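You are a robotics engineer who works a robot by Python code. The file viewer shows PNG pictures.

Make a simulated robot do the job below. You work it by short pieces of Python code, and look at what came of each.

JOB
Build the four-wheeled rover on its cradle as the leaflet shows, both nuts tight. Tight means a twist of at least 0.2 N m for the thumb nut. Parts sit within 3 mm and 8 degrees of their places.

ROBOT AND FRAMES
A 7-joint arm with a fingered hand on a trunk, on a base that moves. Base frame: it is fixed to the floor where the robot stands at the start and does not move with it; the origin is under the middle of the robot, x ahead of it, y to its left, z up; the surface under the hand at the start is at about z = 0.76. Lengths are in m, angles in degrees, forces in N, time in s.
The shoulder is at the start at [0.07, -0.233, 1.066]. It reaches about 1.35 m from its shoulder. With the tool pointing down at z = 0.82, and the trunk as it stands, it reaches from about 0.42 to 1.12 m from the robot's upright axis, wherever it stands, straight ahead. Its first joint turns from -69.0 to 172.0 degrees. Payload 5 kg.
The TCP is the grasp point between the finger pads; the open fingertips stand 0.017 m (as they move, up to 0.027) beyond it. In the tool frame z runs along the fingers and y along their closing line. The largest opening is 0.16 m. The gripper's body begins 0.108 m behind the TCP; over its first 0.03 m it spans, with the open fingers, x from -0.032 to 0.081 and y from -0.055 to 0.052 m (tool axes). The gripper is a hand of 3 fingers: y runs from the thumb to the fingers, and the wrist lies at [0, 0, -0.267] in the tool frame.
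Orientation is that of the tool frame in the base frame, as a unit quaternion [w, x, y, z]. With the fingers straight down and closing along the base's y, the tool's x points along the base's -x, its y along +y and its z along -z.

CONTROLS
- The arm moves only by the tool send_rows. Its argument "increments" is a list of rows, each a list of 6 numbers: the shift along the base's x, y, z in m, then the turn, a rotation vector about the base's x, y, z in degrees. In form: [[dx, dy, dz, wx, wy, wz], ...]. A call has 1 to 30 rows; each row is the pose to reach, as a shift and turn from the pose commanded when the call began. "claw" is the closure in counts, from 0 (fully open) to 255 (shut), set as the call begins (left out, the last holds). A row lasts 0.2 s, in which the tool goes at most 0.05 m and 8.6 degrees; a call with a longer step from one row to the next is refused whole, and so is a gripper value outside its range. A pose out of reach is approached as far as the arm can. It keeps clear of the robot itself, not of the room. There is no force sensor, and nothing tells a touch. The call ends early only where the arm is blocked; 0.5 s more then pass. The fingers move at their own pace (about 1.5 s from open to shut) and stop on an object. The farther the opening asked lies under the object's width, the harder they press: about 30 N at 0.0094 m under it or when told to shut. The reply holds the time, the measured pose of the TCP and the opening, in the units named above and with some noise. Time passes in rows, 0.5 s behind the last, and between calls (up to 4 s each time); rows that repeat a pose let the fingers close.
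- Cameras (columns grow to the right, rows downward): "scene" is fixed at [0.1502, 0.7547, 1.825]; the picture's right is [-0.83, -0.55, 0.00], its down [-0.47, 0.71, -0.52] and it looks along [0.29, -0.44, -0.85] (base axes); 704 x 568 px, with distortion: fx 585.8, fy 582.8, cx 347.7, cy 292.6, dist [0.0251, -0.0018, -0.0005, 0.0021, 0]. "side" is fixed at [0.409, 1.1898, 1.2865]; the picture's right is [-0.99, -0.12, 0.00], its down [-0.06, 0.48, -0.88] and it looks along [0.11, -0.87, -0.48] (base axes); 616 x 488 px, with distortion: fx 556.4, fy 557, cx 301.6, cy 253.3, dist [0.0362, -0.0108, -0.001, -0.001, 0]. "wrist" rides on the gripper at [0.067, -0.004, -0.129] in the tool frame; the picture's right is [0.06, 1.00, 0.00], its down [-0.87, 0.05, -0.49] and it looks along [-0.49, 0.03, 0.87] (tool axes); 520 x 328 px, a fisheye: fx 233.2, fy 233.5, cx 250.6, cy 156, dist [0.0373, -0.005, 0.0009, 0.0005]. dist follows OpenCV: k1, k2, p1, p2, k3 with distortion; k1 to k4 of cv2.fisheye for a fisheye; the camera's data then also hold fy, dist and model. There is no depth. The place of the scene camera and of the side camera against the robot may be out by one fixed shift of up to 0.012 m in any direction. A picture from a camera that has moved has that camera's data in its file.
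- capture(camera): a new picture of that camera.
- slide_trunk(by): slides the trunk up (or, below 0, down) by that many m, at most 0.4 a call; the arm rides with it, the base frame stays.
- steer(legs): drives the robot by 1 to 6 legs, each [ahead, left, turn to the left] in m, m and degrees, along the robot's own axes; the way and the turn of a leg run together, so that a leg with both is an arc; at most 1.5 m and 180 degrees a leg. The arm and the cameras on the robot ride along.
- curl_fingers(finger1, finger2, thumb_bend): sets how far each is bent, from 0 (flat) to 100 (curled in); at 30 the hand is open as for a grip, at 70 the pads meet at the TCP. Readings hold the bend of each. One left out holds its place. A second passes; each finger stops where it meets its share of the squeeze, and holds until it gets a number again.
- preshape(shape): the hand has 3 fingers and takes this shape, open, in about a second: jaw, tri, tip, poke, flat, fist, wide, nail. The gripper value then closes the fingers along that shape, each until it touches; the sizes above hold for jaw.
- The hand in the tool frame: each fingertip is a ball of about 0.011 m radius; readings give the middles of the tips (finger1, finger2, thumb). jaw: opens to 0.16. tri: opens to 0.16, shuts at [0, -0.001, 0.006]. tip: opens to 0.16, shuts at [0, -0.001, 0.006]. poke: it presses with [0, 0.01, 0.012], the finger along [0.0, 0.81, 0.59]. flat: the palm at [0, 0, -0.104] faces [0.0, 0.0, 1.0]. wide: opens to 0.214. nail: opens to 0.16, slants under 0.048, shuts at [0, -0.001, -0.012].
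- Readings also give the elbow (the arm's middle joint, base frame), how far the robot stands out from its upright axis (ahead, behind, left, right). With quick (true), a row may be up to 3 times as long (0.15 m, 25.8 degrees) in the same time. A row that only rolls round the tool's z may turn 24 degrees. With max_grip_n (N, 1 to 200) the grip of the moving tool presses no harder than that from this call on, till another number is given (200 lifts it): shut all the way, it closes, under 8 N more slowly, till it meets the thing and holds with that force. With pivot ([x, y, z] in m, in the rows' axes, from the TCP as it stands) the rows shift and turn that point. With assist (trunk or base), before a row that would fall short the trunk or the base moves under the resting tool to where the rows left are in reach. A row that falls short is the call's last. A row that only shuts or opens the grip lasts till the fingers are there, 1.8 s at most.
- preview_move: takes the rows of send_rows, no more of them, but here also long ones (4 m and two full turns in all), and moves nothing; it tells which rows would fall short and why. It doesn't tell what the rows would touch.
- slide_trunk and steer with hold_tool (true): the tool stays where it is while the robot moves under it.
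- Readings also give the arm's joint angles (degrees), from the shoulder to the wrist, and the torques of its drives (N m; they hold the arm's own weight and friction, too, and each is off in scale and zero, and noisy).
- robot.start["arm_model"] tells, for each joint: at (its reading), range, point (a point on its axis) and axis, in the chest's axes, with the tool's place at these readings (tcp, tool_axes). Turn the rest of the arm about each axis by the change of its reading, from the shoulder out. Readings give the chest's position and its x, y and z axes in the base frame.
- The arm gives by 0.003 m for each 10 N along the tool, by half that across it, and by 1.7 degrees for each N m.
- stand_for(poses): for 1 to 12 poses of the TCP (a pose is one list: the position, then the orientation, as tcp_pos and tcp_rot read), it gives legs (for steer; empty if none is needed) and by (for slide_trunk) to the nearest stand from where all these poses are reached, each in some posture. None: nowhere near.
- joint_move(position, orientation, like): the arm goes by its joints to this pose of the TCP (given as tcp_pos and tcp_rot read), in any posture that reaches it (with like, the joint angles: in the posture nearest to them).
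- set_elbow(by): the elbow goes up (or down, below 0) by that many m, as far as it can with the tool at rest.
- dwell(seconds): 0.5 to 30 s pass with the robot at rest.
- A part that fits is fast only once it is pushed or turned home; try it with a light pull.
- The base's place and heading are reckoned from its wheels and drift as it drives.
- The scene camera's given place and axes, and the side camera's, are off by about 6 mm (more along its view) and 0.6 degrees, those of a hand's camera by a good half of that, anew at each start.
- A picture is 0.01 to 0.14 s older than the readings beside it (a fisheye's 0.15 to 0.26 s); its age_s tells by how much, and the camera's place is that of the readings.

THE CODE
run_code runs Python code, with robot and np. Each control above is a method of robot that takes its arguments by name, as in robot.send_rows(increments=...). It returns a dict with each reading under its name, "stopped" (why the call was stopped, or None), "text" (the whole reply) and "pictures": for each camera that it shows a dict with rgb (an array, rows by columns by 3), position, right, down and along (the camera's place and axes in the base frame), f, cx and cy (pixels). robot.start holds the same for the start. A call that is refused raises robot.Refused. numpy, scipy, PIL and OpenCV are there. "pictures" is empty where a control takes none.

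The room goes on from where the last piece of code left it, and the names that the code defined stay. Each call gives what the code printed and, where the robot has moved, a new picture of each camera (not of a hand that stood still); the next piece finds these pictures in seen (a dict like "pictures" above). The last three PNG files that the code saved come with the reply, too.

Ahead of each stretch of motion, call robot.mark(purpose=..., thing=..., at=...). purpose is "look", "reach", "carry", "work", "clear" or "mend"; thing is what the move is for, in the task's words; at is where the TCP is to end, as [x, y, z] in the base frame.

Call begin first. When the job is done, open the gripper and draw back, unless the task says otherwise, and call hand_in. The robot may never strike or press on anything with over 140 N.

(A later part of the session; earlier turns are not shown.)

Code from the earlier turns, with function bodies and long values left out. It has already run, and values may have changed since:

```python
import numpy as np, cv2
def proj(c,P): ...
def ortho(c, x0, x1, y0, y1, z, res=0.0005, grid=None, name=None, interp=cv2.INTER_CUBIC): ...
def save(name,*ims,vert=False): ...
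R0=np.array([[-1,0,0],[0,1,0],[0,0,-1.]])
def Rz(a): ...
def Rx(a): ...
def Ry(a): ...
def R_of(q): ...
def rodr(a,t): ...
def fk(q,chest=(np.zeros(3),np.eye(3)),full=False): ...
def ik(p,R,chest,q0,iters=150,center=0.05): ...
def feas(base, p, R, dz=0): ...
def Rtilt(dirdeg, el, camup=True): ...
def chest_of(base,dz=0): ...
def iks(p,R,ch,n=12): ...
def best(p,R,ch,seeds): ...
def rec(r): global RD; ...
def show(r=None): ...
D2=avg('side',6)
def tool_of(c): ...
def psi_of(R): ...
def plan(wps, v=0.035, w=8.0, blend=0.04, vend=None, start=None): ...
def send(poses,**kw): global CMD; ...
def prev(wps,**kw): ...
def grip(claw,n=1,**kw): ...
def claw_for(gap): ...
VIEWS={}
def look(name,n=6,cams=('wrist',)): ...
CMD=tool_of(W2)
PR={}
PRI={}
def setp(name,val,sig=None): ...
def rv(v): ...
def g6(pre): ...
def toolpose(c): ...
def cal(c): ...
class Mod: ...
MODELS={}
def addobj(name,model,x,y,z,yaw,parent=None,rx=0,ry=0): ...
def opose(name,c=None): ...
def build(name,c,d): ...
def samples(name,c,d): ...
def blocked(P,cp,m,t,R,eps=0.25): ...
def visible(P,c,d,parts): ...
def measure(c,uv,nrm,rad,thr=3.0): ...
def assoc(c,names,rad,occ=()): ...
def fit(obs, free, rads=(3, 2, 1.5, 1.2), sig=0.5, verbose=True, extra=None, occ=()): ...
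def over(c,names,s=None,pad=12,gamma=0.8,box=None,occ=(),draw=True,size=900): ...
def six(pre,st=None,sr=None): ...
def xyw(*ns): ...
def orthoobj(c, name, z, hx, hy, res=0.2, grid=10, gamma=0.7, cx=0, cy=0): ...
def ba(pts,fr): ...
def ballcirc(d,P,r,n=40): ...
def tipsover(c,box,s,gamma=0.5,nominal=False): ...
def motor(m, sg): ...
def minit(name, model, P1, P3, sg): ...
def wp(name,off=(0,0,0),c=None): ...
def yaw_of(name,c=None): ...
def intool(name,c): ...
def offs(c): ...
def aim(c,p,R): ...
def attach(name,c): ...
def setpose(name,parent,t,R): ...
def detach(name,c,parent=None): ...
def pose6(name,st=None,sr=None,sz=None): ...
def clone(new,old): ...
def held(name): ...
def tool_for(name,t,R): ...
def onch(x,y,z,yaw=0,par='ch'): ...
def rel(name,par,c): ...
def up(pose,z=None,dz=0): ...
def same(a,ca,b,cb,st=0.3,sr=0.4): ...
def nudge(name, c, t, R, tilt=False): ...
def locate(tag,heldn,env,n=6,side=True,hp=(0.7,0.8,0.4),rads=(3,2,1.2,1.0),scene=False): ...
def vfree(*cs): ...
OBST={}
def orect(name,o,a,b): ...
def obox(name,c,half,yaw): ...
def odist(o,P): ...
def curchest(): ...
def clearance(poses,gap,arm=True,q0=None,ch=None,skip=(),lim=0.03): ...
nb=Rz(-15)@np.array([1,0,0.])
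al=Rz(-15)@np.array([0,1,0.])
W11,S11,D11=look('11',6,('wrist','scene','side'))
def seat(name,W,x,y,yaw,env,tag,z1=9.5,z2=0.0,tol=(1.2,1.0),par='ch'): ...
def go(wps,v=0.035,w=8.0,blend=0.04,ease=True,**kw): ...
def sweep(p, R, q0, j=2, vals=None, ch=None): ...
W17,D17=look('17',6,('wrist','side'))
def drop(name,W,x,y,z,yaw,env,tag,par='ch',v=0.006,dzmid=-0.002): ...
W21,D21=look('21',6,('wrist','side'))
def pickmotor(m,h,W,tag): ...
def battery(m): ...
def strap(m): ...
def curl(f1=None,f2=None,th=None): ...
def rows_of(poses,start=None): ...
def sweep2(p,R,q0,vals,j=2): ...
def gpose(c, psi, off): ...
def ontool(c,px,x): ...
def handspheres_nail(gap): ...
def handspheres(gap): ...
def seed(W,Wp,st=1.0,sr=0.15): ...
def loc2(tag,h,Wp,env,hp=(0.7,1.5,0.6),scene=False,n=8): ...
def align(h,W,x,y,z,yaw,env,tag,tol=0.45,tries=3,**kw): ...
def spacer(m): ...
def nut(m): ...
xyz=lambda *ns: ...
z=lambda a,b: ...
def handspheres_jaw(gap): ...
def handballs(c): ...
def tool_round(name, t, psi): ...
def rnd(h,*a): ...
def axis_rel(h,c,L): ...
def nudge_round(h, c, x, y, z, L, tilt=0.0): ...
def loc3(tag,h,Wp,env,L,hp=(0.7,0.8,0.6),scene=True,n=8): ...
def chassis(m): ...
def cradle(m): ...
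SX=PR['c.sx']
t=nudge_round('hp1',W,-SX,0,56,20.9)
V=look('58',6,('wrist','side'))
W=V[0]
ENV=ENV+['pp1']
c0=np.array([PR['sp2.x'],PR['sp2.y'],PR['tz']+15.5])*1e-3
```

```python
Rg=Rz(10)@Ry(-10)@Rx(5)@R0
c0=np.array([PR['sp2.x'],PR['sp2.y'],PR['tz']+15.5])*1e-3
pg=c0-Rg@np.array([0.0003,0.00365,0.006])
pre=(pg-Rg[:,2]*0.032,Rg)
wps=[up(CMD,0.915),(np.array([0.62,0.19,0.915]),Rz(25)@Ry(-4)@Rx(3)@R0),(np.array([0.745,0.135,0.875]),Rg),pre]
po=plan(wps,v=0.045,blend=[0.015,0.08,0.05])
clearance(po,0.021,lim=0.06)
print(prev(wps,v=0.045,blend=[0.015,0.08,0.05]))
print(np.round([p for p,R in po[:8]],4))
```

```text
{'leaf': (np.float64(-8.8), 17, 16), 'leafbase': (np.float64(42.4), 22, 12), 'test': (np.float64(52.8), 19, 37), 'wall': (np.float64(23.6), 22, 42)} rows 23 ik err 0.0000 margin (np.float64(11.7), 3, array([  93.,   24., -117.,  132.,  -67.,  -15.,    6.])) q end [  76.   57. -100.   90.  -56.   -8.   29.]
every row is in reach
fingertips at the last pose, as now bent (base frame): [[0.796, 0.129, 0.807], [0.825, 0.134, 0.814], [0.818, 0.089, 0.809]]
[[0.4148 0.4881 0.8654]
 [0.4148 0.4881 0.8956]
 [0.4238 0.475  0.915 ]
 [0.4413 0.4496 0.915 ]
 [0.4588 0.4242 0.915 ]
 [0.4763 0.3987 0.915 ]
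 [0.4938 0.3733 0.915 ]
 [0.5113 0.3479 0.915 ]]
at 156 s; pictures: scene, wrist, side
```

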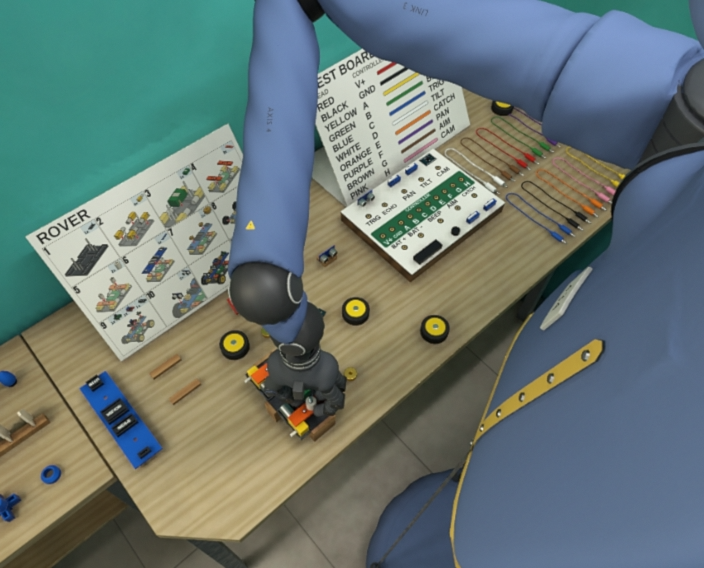

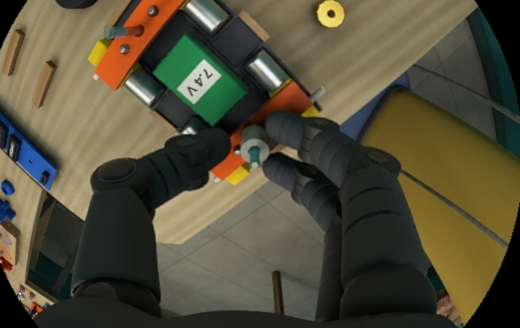

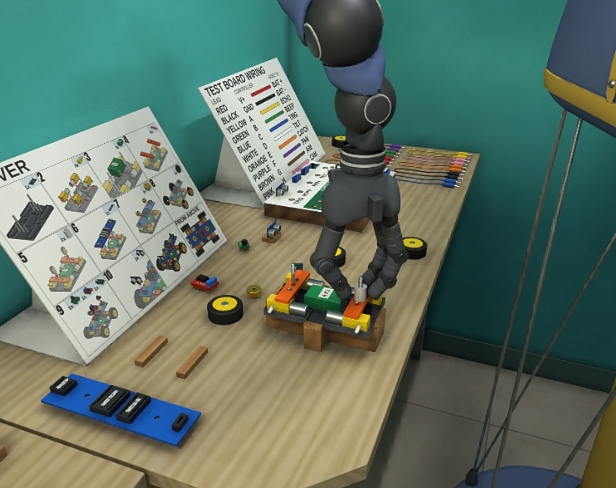

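```python
def NA(n,a,z): return nb*n+al*a+np.array([0,0,z])
print(pre[0]@nb,pre[0]@al)
wps=[up(CMD,0.915),(NA(0.56,0.30,0.905),Rz(22)@Ry(-5)@Rx(3)@R0),(NA(0.715,0.298,0.868),Rg),pre]
kw=dict(v=0.045,blend=[0.015,0.08,0.04])
po=plan(wps,**kw)
clearance(po,0.021,lim=0.06)
for i in range(14,len(po),2): clearance(po[i:i+1],0.021,lim=0.05,arm=False)
```

```text
0.7591703395571516 0.31739601013631974
{'leaf': (np.float64(8.8), 17, 17), 'leafbase': (np.float64(42.4), 22, 12), 'test': (np.float64(42.9), 18, 37), 'wall': (np.float64(23.6), 22, 42)} rows 23 ik err 0.0000 margin (np.float64(11.3), 4, array([  93.,   29., -117.,  133.,  -67.,  -15.,    9.])) q end [  75.   57. -100.   90.  -57.   -9.   28.]
{} rows 1 ik err 0.0000 margin (99, None) q end [  88.   16. -119.  128.  -67.  -20.   -1.]
{'leaf': (np.float64(26.9), 0, 13), 'test': (np.float64(47.0), 0, 30)} rows 1 ik err 0.0000 margin (99, None) q end [  88.   16. -119.  128.  -67.  -20.   -1.]
{'leaf': (np.float64(10.6), 0, 6), 'test': (np.float64(42.9), 0, 37), 'wall': (np.float64(43.9), 0, 42)} rows 1 ik err 0.0000 margin (99, None) q end [  88.   16. -119.  128.  -67.  -20.   -1.]
{'leaf': (np.float64(18.1), 0, 40), 'leafbase': (np.float64(44.6), 0, 12), 'wall': (np.float64(25.2), 0, 42)} rows 1 ik err 0.0000 margin (99, None) q end [  88.   16. -119.  128.  -67.  -20.   -1.]
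{'leaf': (np.float64(18.2), 0, 40), 'leafbase': (np.float64(42.4), 0, 12), 'wall': (np.float64(23.6), 0, 42)} rows 1 ik err 0.0000 margin (99, None) q end [  88.   16. -119.  128.  -67.  -20.   -1.]
at 156 s; pictures: none, as the robot has not moved
```

```python
wps=[up(CMD,0.915),(NA(0.56,0.285,0.905),Rz(22)@Ry(-5)@Rx(3)@R0),(NA(0.725,0.285,0.862),Rg),pre]
kw=dict(v=[0.045,0.045,0.04,0.02],blend=[0.015,0.08,0.03])
po=plan(wps,**kw)
clearance(po,0.021,lim=0.06)
send(po[:2]+po[2:2]) if False else None
robot.mark(purpose='reach',thing='second spacer',at=[float(x) for x in pg])
send(po); show()
W59,D59=look('59',8,('wrist','side'))
vfree(W59)
save('a.png',over(W59,['sp2'],pad=50,size=800))
```

```text
{'leaf': (np.float64(16.9), 19, 18), 'leafbase': (np.float64(42.4), 24, 12), 'test': (np.float64(28.9), 17, 30), 'wall': (np.float64(23.6), 24, 42)} rows 25 ik err 0.0000 margin (np.float64(11.1), 4, array([  93.,   30., -118.,  133.,  -67.,  -16.,    9.])) q end [ 74.  57. -98.  90. -57.  -9.  28.]
t 161.8 stop None p [0.8127 0.11   0.8151] psi 10.93 z [ 0.1572  0.1164 -0.9807] gap 0.0206 q [88.1, 54.7, -118.8, 92.9, -48.7, -4.6, 34.4] 
  tau [45.22, 2.02, 15.57, -0.88, 0.49, -0.26, -0.25] tips [[0.0142, 0.0209, 0.0067], [-0.0147, 0.021, 0.0056], [-0.001, -0.0213, 0.0038]] base [-0.0282, 0.4374, 7.7] chest [-0.0224, 0.4258, 1.4188]
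59 tool [0.8143 0.1106 0.8137] psi 11.02 z [ 0.1574  0.1186 -0.9804] meas-cmd mm [-1.14  0.5   0.49] deg [ 0.14 -0.14  0.13] gap 0.0206
at 162 s; pictures: scene, wrist, side, a.png
```

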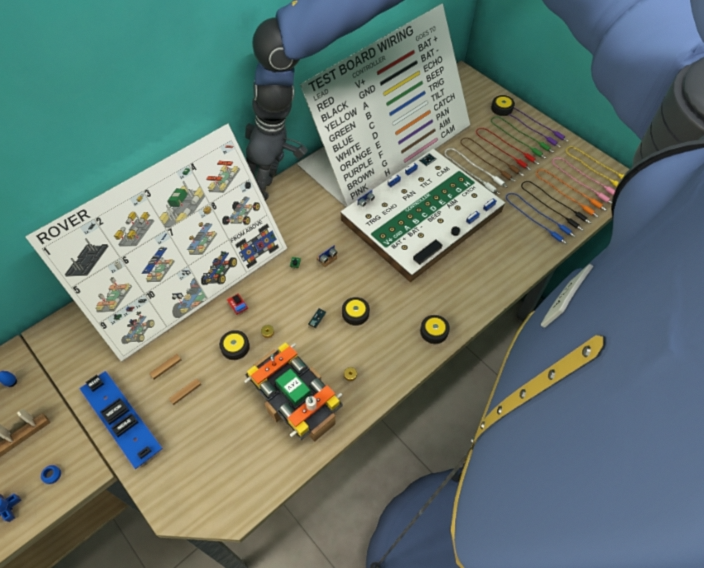

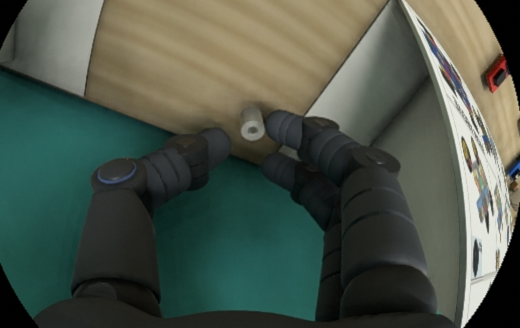

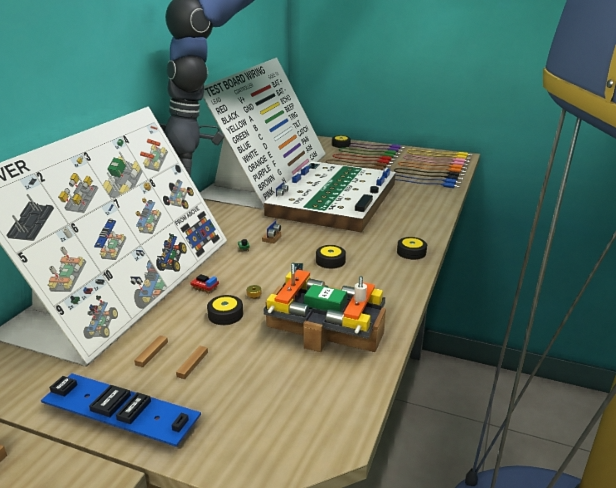

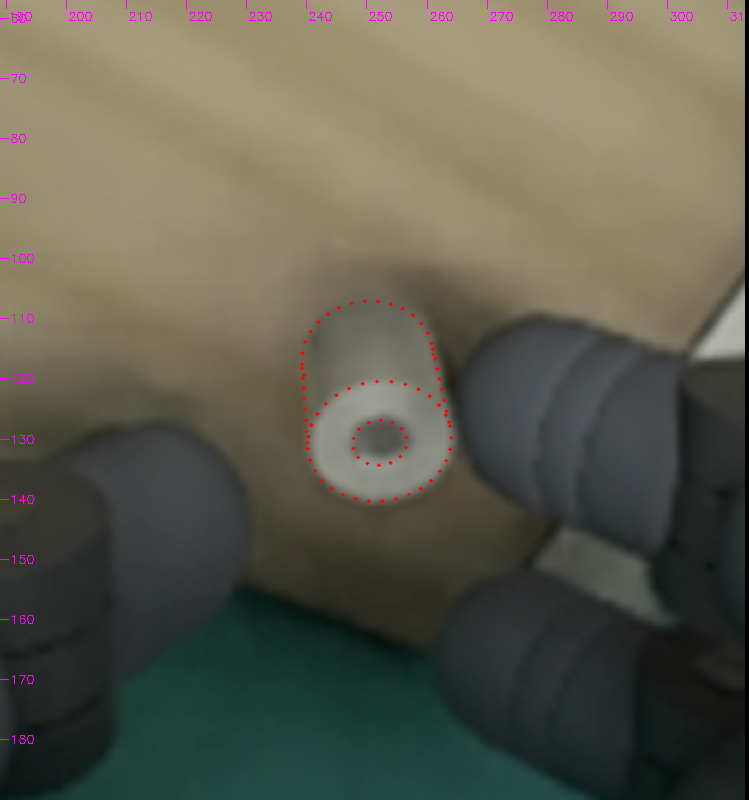

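```python
PR['sp2.z']=781.5
for k in xyz('sp2'): PRI[k]=(PR[k],1.0 if k[-1]!='z' else 0.3)
fit([(W59,['sp2']),(W11,['sp2'])],vfree(W59)+xyz('sp2'),rads=(2.5,1.5,1.0),verbose=2)
print(np.round(offs(W59)[0]*1e3,2))
c0=np.array([PR['sp2.x'],PR['sp2.y'],PR['tz']+16])*1e-3
pg=c0-Rg@np.array([0.0003,0.00365,0.006])
go([aim(W59,pg,Rg)],v=0.012)
W60=look('60',6); seed(W60,W59)
fit([(W60,['sp2'])],vfree(W60),rads=(2.5,1.5,1.0),verbose=2)
p,R=toolpose(W60); print('spacer grip point in tool',np.round(R.T@(c0-p)*1e3,2))
save('a.png',over(W60,['sp2'],pad=40,size=700))
```

```text
59wr n76 med0.18 | 11wr n75 med0.10
v59wr.x 0.07(0.48), v59wr.y -0.47(0.25), v59wr.z 0.50(0.76), v59wr.rx 0.00(0.12), v59wr.ry -0.00(0.12), v59wr.rz -0.00(0.12), sp2.x 820.18(0.16), sp2.y 117.85(0.14), sp2.z 781.43(0.28)
[-1.07  0.03  0.99]
60 tool [0.8204 0.1146 0.7814] psi 10.94 z [ 0.1569  0.1167 -0.9807] meas-cmd mm [-0.93  0.98  0.06] deg [ 0.19 -0.25  0.19] gap 0.0206
60wr n77 med0.21
v60wr.x -0.28(0.40), v60wr.y -0.26(0.16), v60wr.z 0.55(0.53), v60wr.rx 0.00(0.12), v60wr.ry -0.01(0.12), v60wr.rz 0.00(0.12)
spacer grip point in tool [0.22 2.97 5.57]
at 163 s; pictures: scene, wrist, side, a.png
```

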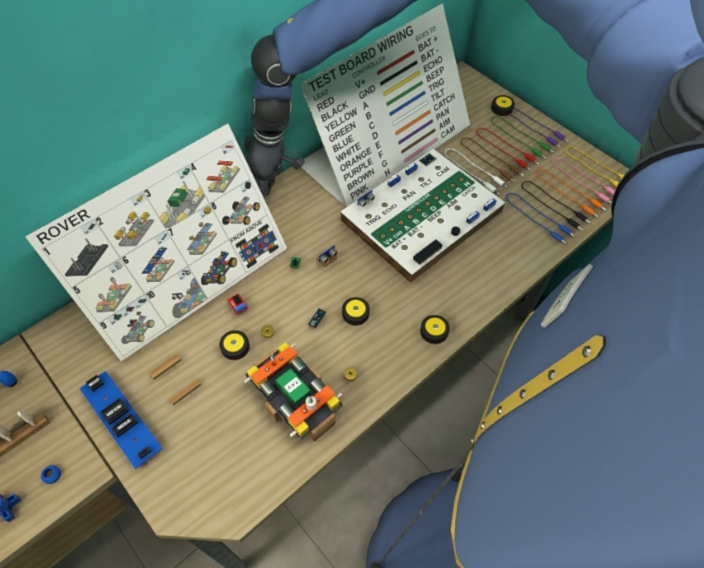

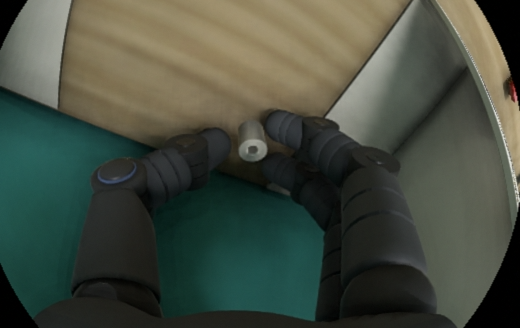

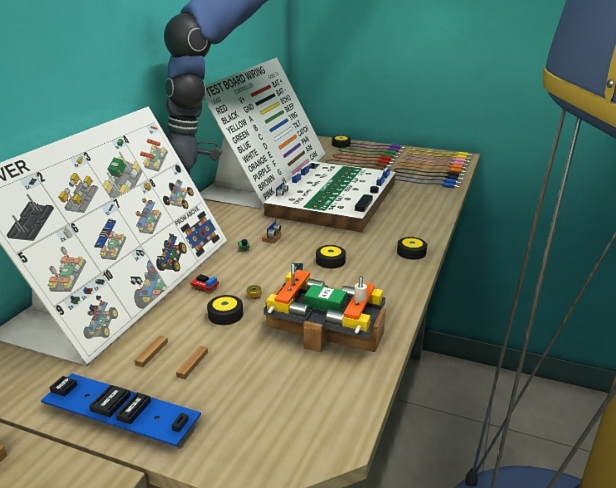

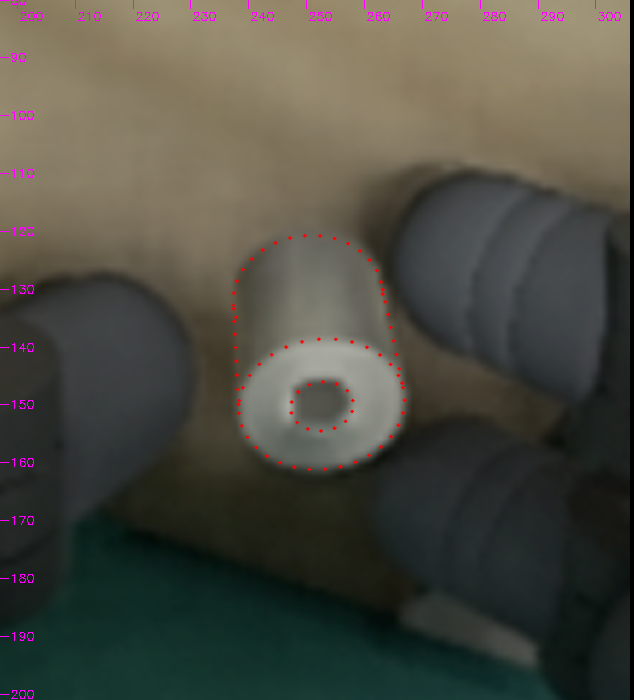

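```python
grip(255,n=3,max_grip_n=5); show()
W61=look('61',8); seed(W61,W60)
for k in 'x y z rx ry rz'.split():
    pass
dp,dR=offs(W60); cp,cR=W61['rd']['cmd']; p0,_=tool_of(W61)
for k,v in zip(vfree(W61)[:3],(cp+dp-p0)*1e3): PR[k]=float(v)
clone('hp2','sp2'); attach('hp2',W61)
fit([(W61,['hp2'])],rnd('hp2',1.0,3,0.7),rads=(3,2,1.5,1.0))
print(opose('hp2',W61))
save('a.png',over(W61,['hp2'],pad=40,size=700))
```

```text
t 164.8 stop None p [0.8185 0.1145 0.7829] psi 10.93 z [ 0.1572  0.1164 -0.9807] gap 0.0049 q [85.2, 52.9, -118.4, 90.0, -46.6, -4.8, 33.5] 
  tau [46.53, 3.92, 16.07, 0.09, 0.51, -0.17, -0.29] tips [[0.0156, 0.0119, 0.0056], [-0.0149, 0.0136, 0.0066], [-0.0003, -0.0145, 0.0048]] base [-0.0282, 0.4374, 7.7] chest [-0.0222, 0.4259, 1.4188]
61 tool [0.8198 0.1148 0.7834] psi 10.94 z [ 0.1567  0.116  -0.9808] meas-cmd mm [-1.45  1.2   2.02] deg [ 0.14 -0.24  0.2 ] gap 0.0049
61wr n48 med0.23
hp2.x 1.02(0.32), hp2.y 3.64(0.10), hp2.z -0.67(0.59), hp2.rx -5.29(1.18), hp2.ry 9.72(1.01)
(array([0.8205, 0.1181, 0.7818]), array([[ 1.    ,  0.0009, -0.0077],
       [-0.0008,  1.    ,  0.0049],
       [ 0.0077, -0.0049,  1.    ]]))
at 165 s; pictures: scene, wrist, side, a.png
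```

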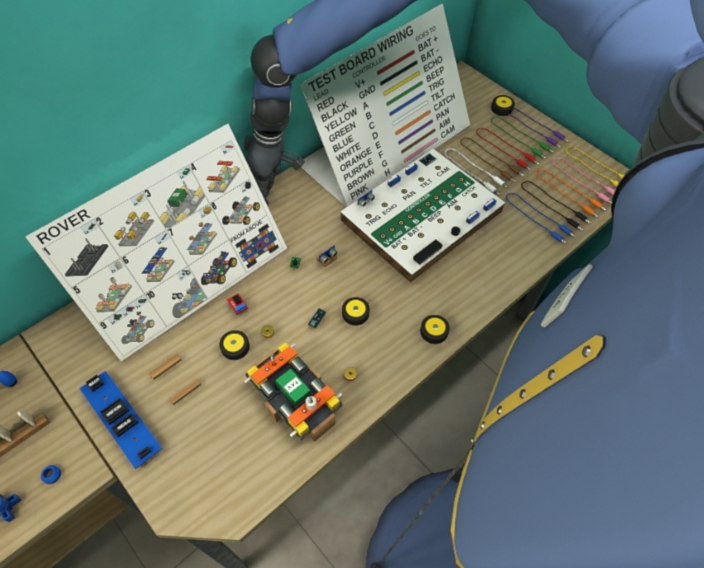

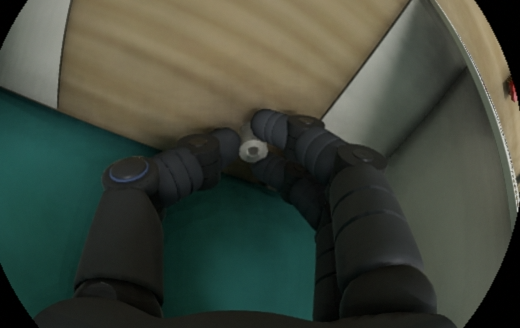

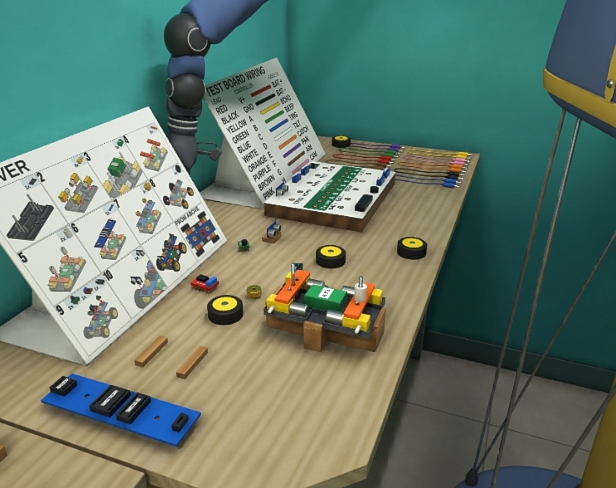

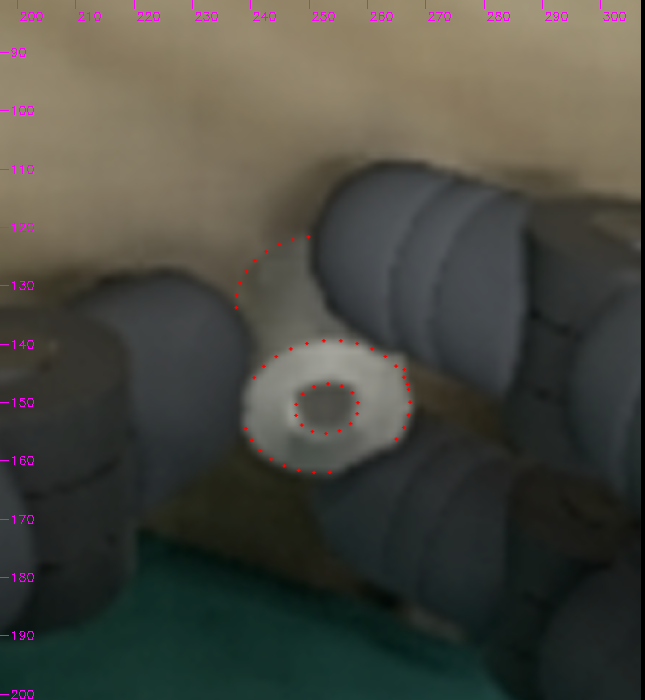

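```python
tgt=tool_round('hp2',onch(SX,0,72+20.9)[0],0)
print(psi_of(tgt[1]),tgt[1][:,2])
tg=(tgt[0]-np.array([-0.0007,-0.0002,0.002]),tgt[1])
wps=[(CMD[0]-Rg[:,2]*0.03,Rg),(NA(0.725,0.285,0.862),Rg),(NA(0.56,0.30,0.91),tg[1]),up(tg,dz=0.015),tg]
kw=dict(v=[0.015,0.025,0.045,0.045,0.01],blend=[0.012,0.03,0.08,0.012])
po=plan(wps,**kw); clearance(po,0.006,lim=0.06)
robot.mark(purpose='carry',thing='second spacer',at=[float(x) for x in tg[0]-[0,0,0.04]])
send(po); show()
V=loc3('62','hp2',VIEWS['57wr'],ENV,20.9); W=V[0]
save('a.png',over(W,['hp2','ch'],occ=ENV,size=800),over(V[1],['hp2'],occ=ENV,size=600,pad=25))
```

```text
0.4491983286748623 [ 0.1686  0.0917 -0.9814]
{'leaf': (np.float64(18.3), 0, 41), 'leafbase': (np.float64(26.4), 0, 12), 'test': (np.float64(29.5), 4, 36), 'wall': (np.float64(20.0), 0, 42)} rows 21 ik err 0.0000 margin (np.float64(10.5), 15, array([  85.,   34., -108.,  130.,  -74.,  -27.,  102.])) q end [  87.   28. -113.  129.  -70.  -27.  106.]
t 169.6 stop None p [0.5126 0.4557 0.8961] psi 0.65 z [ 0.1671  0.088  -0.982 ] gap 0.0044 q [88.6, 27.3, -114.4, 129.5, -68.9, -27.5, 106.5] 
  tau [44.62, 0.79, 13.64, 3.71, -0.14, -0.48, -0.26] tips [[0.0156, 0.0119, 0.0056], [-0.0149, 0.0136, 0.0066], [-0.0003, -0.0145, 0.0048]] base [-0.0282, 0.4375, 7.7] chest [-0.0221, 0.4307, 1.4217]
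62 tool [0.5128 0.4571 0.896 ] psi 0.65 z [ 0.1662  0.0904 -0.9819] meas-cmd mm [-0.69  1.66  1.31] deg [-0.11  0.12  0.22] gap 0.0044
62wr n652 med0.28 | 62si n32 med0.18 | 62sc n0 med0.00
v62wr.x 0.62(0.15), v62wr.y -0.93(0.12), v62wr.z -0.24(0.16), v62wr.rx -0.01(0.09), v62wr.ry -0.05(0.10), v62wr.rz 0.10(0.06), hp2.x 1.08(0.19), hp2.y 3.90(0.11), hp2.z -1.08(0.33), hp2.rx -5.05(0.61), hp2.ry 9.69(0.65)
axis (array([54.23,  1.38, 91.59]), array([54.2 ,  1.42, 70.69])) offs [-0.07  0.73  1.07]
at 170 s; pictures: scene, wrist, side, a.png
```

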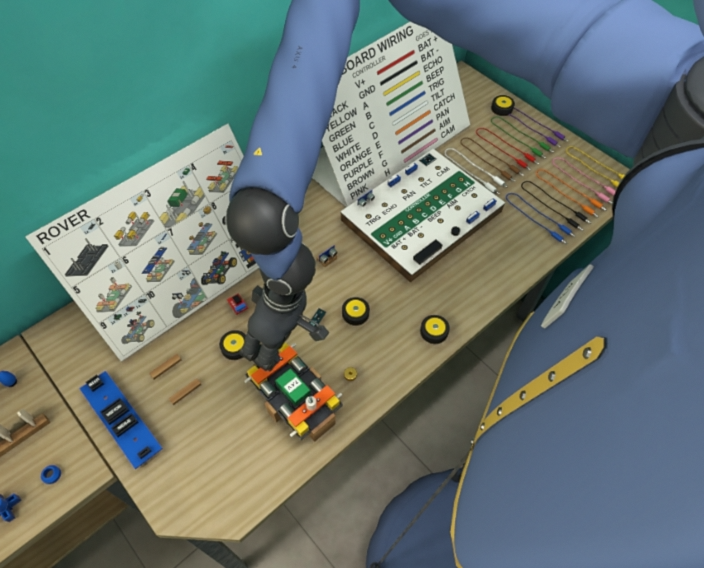

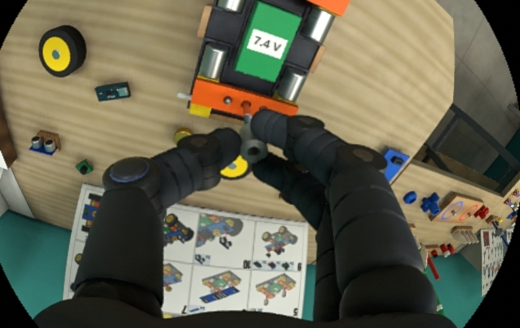

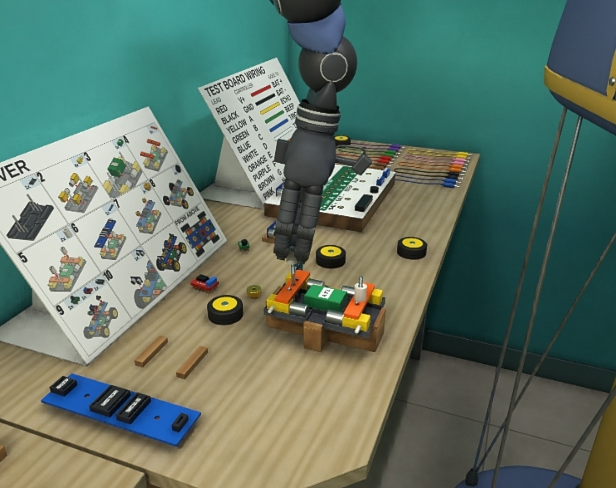

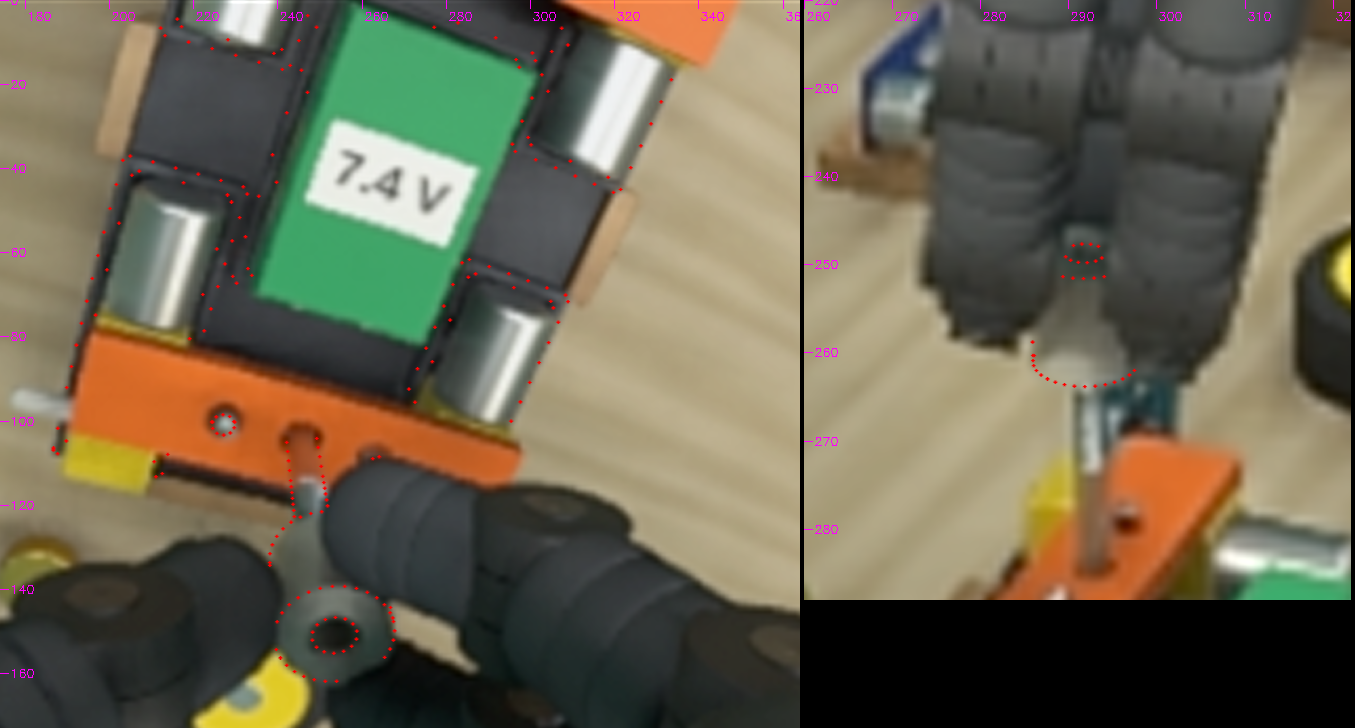

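```python
go([nudge_round('hp2',W,SX,0,66.3,20.9)],v=0.005)
V=loc3('63','hp2',W,ENV,20.9,scene=False,hp=(0.4,0.5,0.4)); W=V[0]
save('a.png',over(W,['hp2','ch'],occ=ENV,size=800),over(V[1],['hp2'],occ=ENV,size=600,pad=25))
```

```text
63 tool [0.5127 0.454  0.8913] psi 0.67 z [ 0.1655  0.0891 -0.9822] meas-cmd mm [-0.05 -0.19  1.02] deg [-0.19  0.16  0.24] gap 0.0044
63wr n653 med0.32 | 63si n33 med0.31
v63wr.x -0.41(0.14), v63wr.y 0.79(0.13), v63wr.z 0.88(0.16), v63wr.rx -0.02(0.09), v63wr.ry -0.03(0.10), v63wr.rz 0.07(0.06), hp2.x 1.16(0.16), hp2.y 3.84(0.11), hp2.z -1.19(0.27), hp2.rx -4.98(0.47), hp2.ry 9.62(0.45)
axis (array([53.62, -0.28, 87.92]), array([53.6 , -0.24, 67.02])) offs [-0.45  0.6   1.9 ]
at 170 s; pictures: scene, wrist, side, a.png
```

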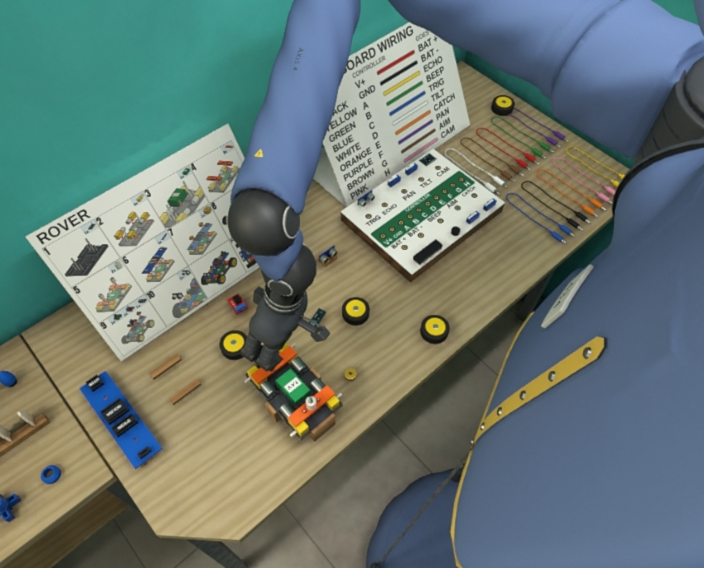

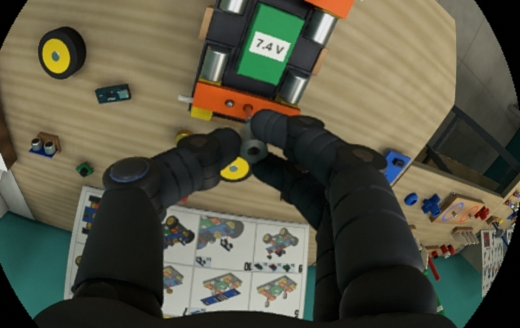

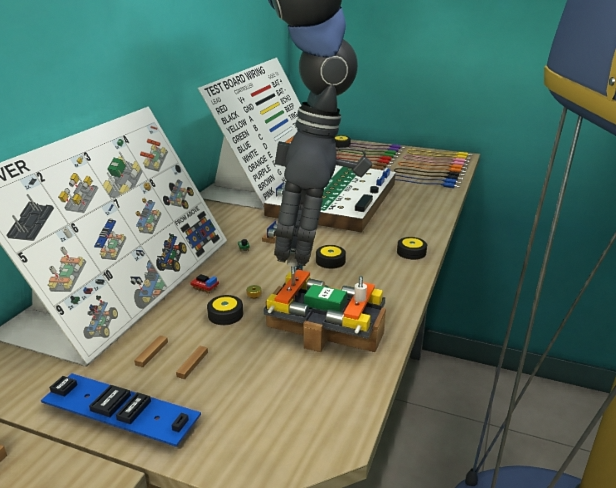

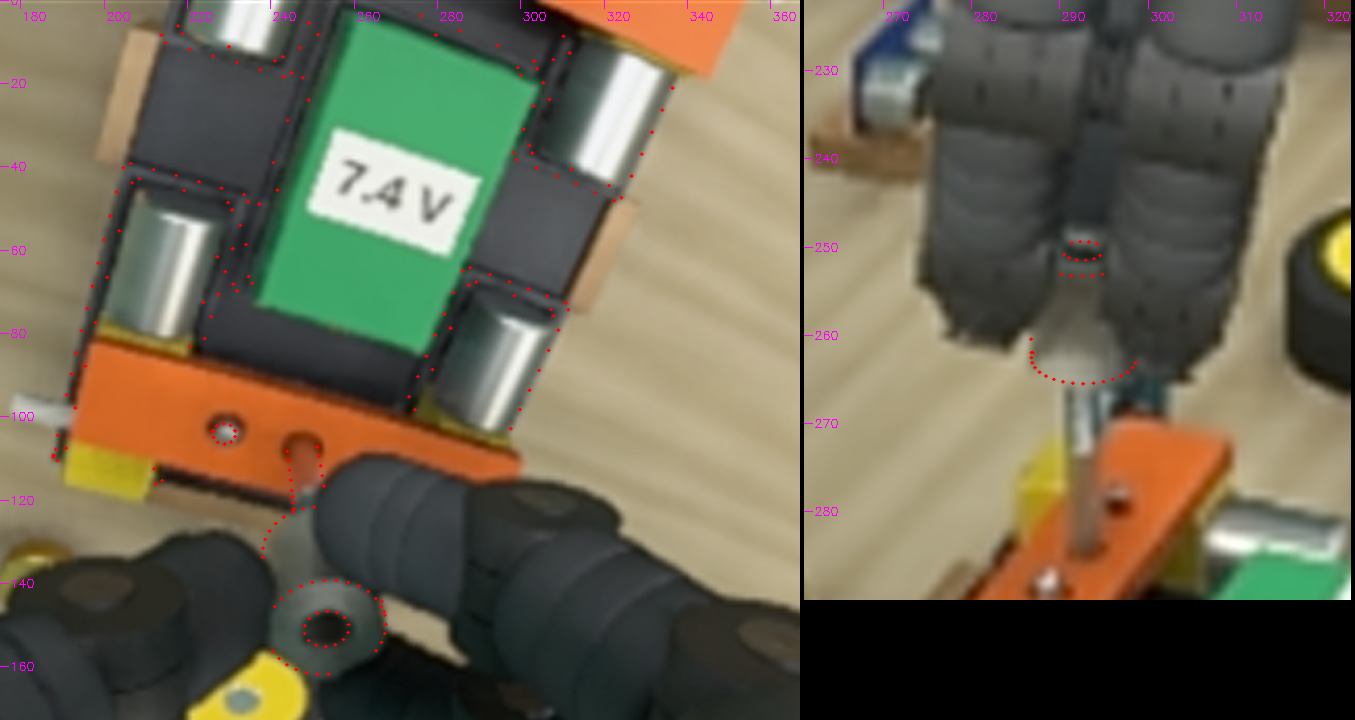

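```python
go([nudge_round('hp2',W,SX,0,58,20.9),nudge_round('hp2',W,SX,0,33,20.9)],v=[0.004,0.01],blend=0)
V=loc3('64','hp2',W,ENV,20.9,scene=False); W=V[0]
save('a.png',over(W,['hp2','ch'],occ=ENV,size=800),over(V[1],['hp2'],occ=ENV,size=600,pad=25))
save('b.png',ortho(W17,0.56,0.84,0.59,0.78,0.777,res=0.00025,grid=0.02),ortho(W21,0.56,0.84,0.59,0.78,0.777,res=0.00025,grid=0.02))
```

```text
64 tool [0.5123 0.4542 0.8581] psi 0.66 z [ 0.1667  0.091  -0.9818] meas-cmd mm [-0.69 -0.18  1.87] deg [-0.08  0.09  0.22] gap 0.0035
64wr n580 med0.35 | 64si n20 med0.25
v64wr.x 0.09(0.09), v64wr.y 0.40(0.07), v64wr.z 0.03(0.15), v64wr.rx 0.01(0.08), v64wr.ry -0.01(0.10), v64wr.rz 0.03(0.05), hp2.x 1.45(0.23), hp2.y 4.11(0.12), hp2.z -1.08(0.41), hp2.rx -5.12(0.67), hp2.ry 9.56(0.65)
axis (array([54.  , -0.13, 54.11]), array([54.02, -0.09, 33.21])) offs [-0.6   0.22  1.91]
at 172 s; pictures: scene, wrist, side, a.png, b.png
```

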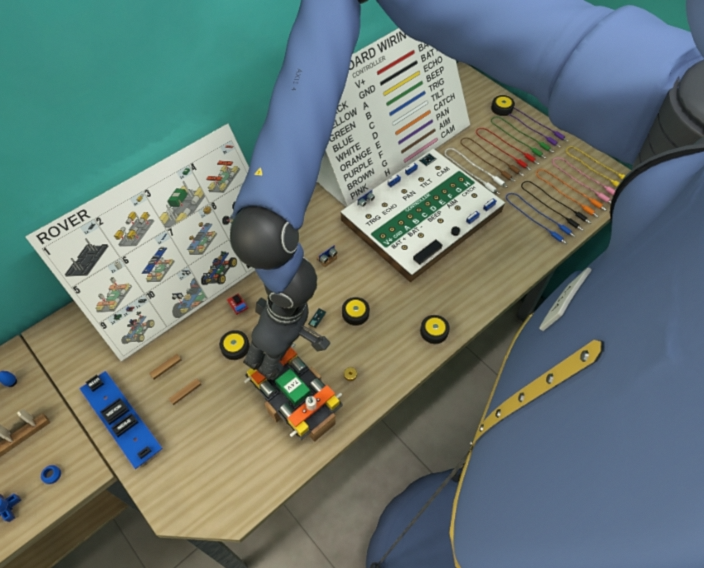

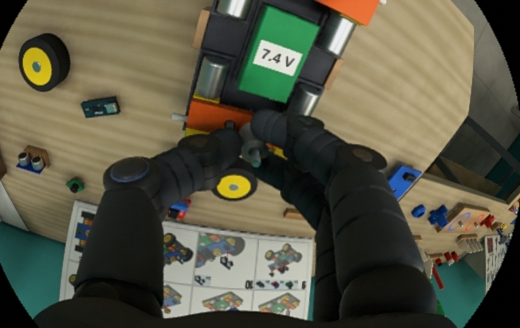

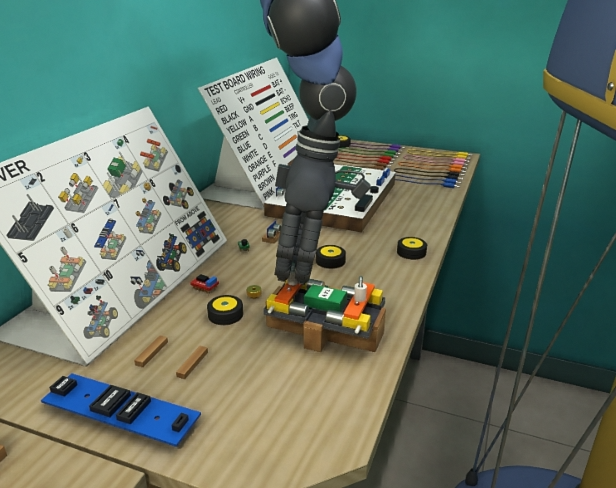

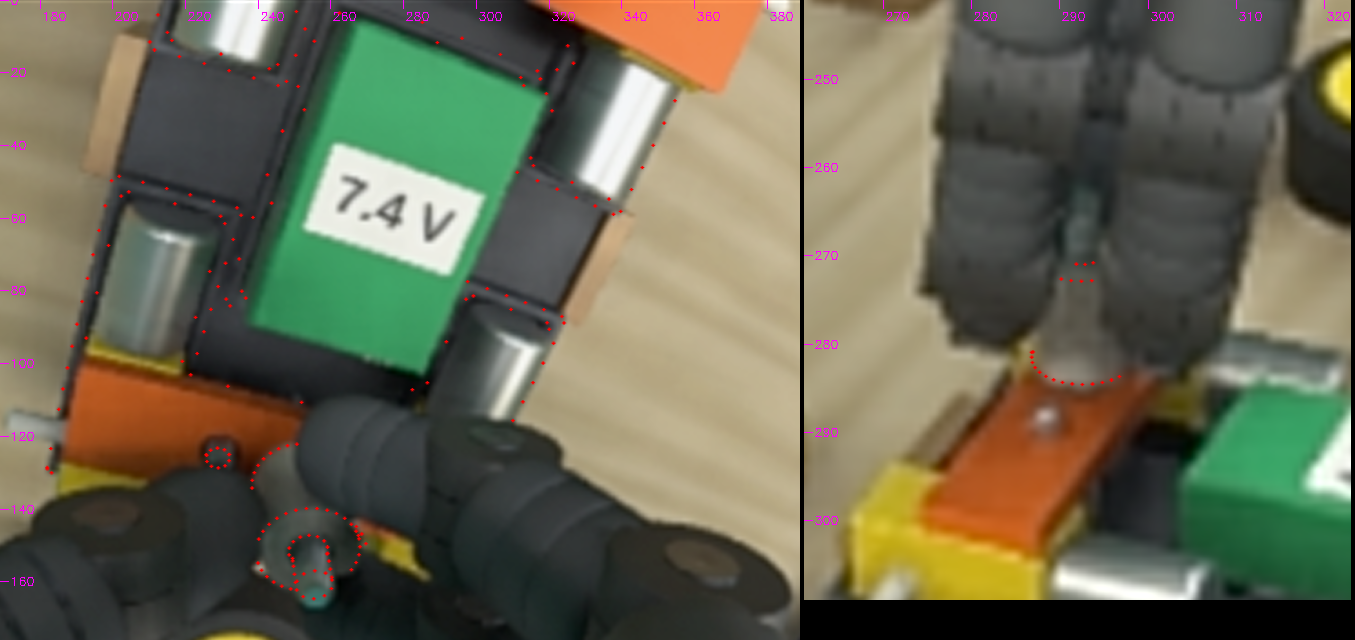

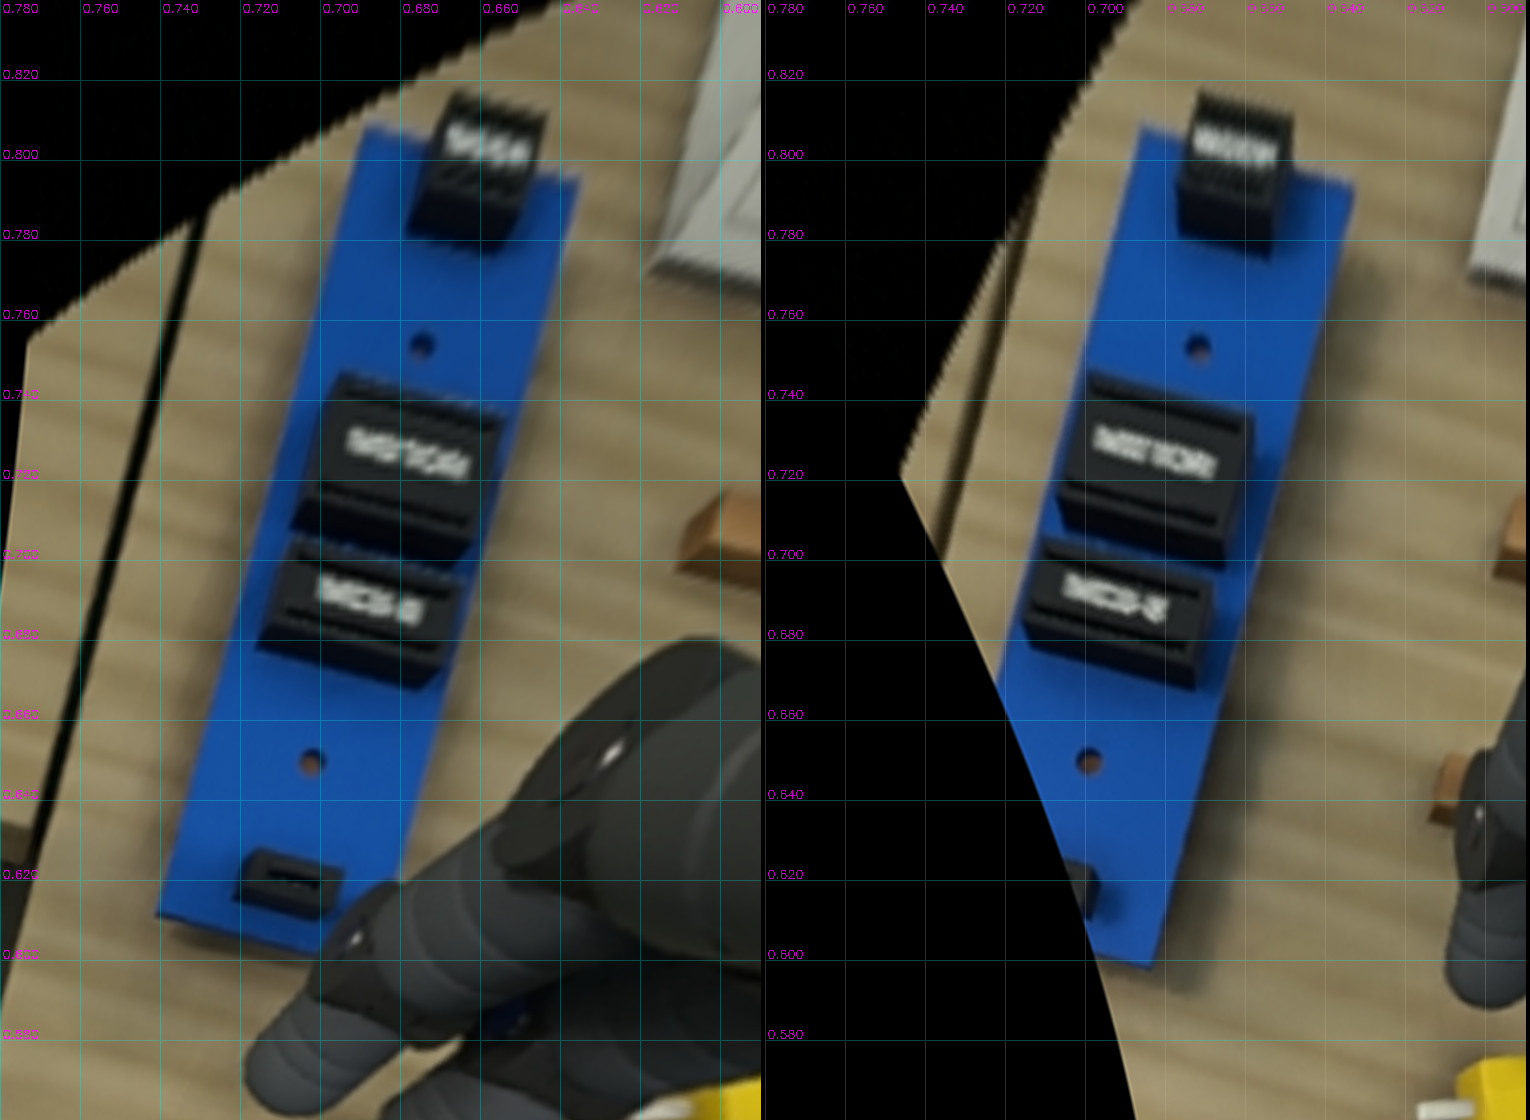

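```python
for k,v in dict(hx=102,hy=27.5,t=4,hr=3.4,ho=53.8, mx=17,mhx=15,mhy=21,cx=-15.5,chx=10,chy=21.5,bx=89,bhx=10.5,bhy=12,sx=-88,shx=5.5,shy=11.5,h=9,sh=9).items(): setp('d.'+k,v,3)
def deck(m):
    g=lambda k:PR['d.'+k]
    m.box(-g('hx'),g('hx'),-g('hy'),g('hy'),-g('t'),0,n=(40,12,0),wb=0.4)
    for s in(1,-1): m.circle((s*g('ho'),0,0),2,g('hr'),14,1.0)
    for k in 'mcbs':
        m.box(g(k+'x')-g(k+'hx'),g(k+'x')+g(k+'hx'),-g(k+'hy'),g(k+'hy'),0,g('sh') if k=='s' else g('h'),n=(7,10,3),wb=0.6,w=0.8)
MODELS['deck']=deck
addobj('dk','deck',701.5,688.5,777,-15)
Dl=VIEWS['64si']; Sl=VIEWS['62sc']
save('a.png',over(W17,['dk'],size=800),over(W21,['dk'],size=800))
save('b.png',over(Dl,['dk'],size=1000),over(Sl,['dk'],size=600))
for n,c in VIEWS.items():
    if n.endswith('wr'):
        d=cal(c); P=wp('dk'); uv=proj(d,P); dist=np.linalg.norm(P-d['position'])
        if 20<uv[0]<500 and 0<uv[1]<250 and dist<0.36: print(n,np.round(uv),round(dist,3),end='; ')
```

```text
4wr [ 36. 169.] 0.339; 17wr [444. 100.] 0.247; 18wr [470. 117.] 0.23; 21wr [444.  52.] 0.235; 22wr [474.  60.] 0.215;
at 172 s; pictures: a.png, b.png
```

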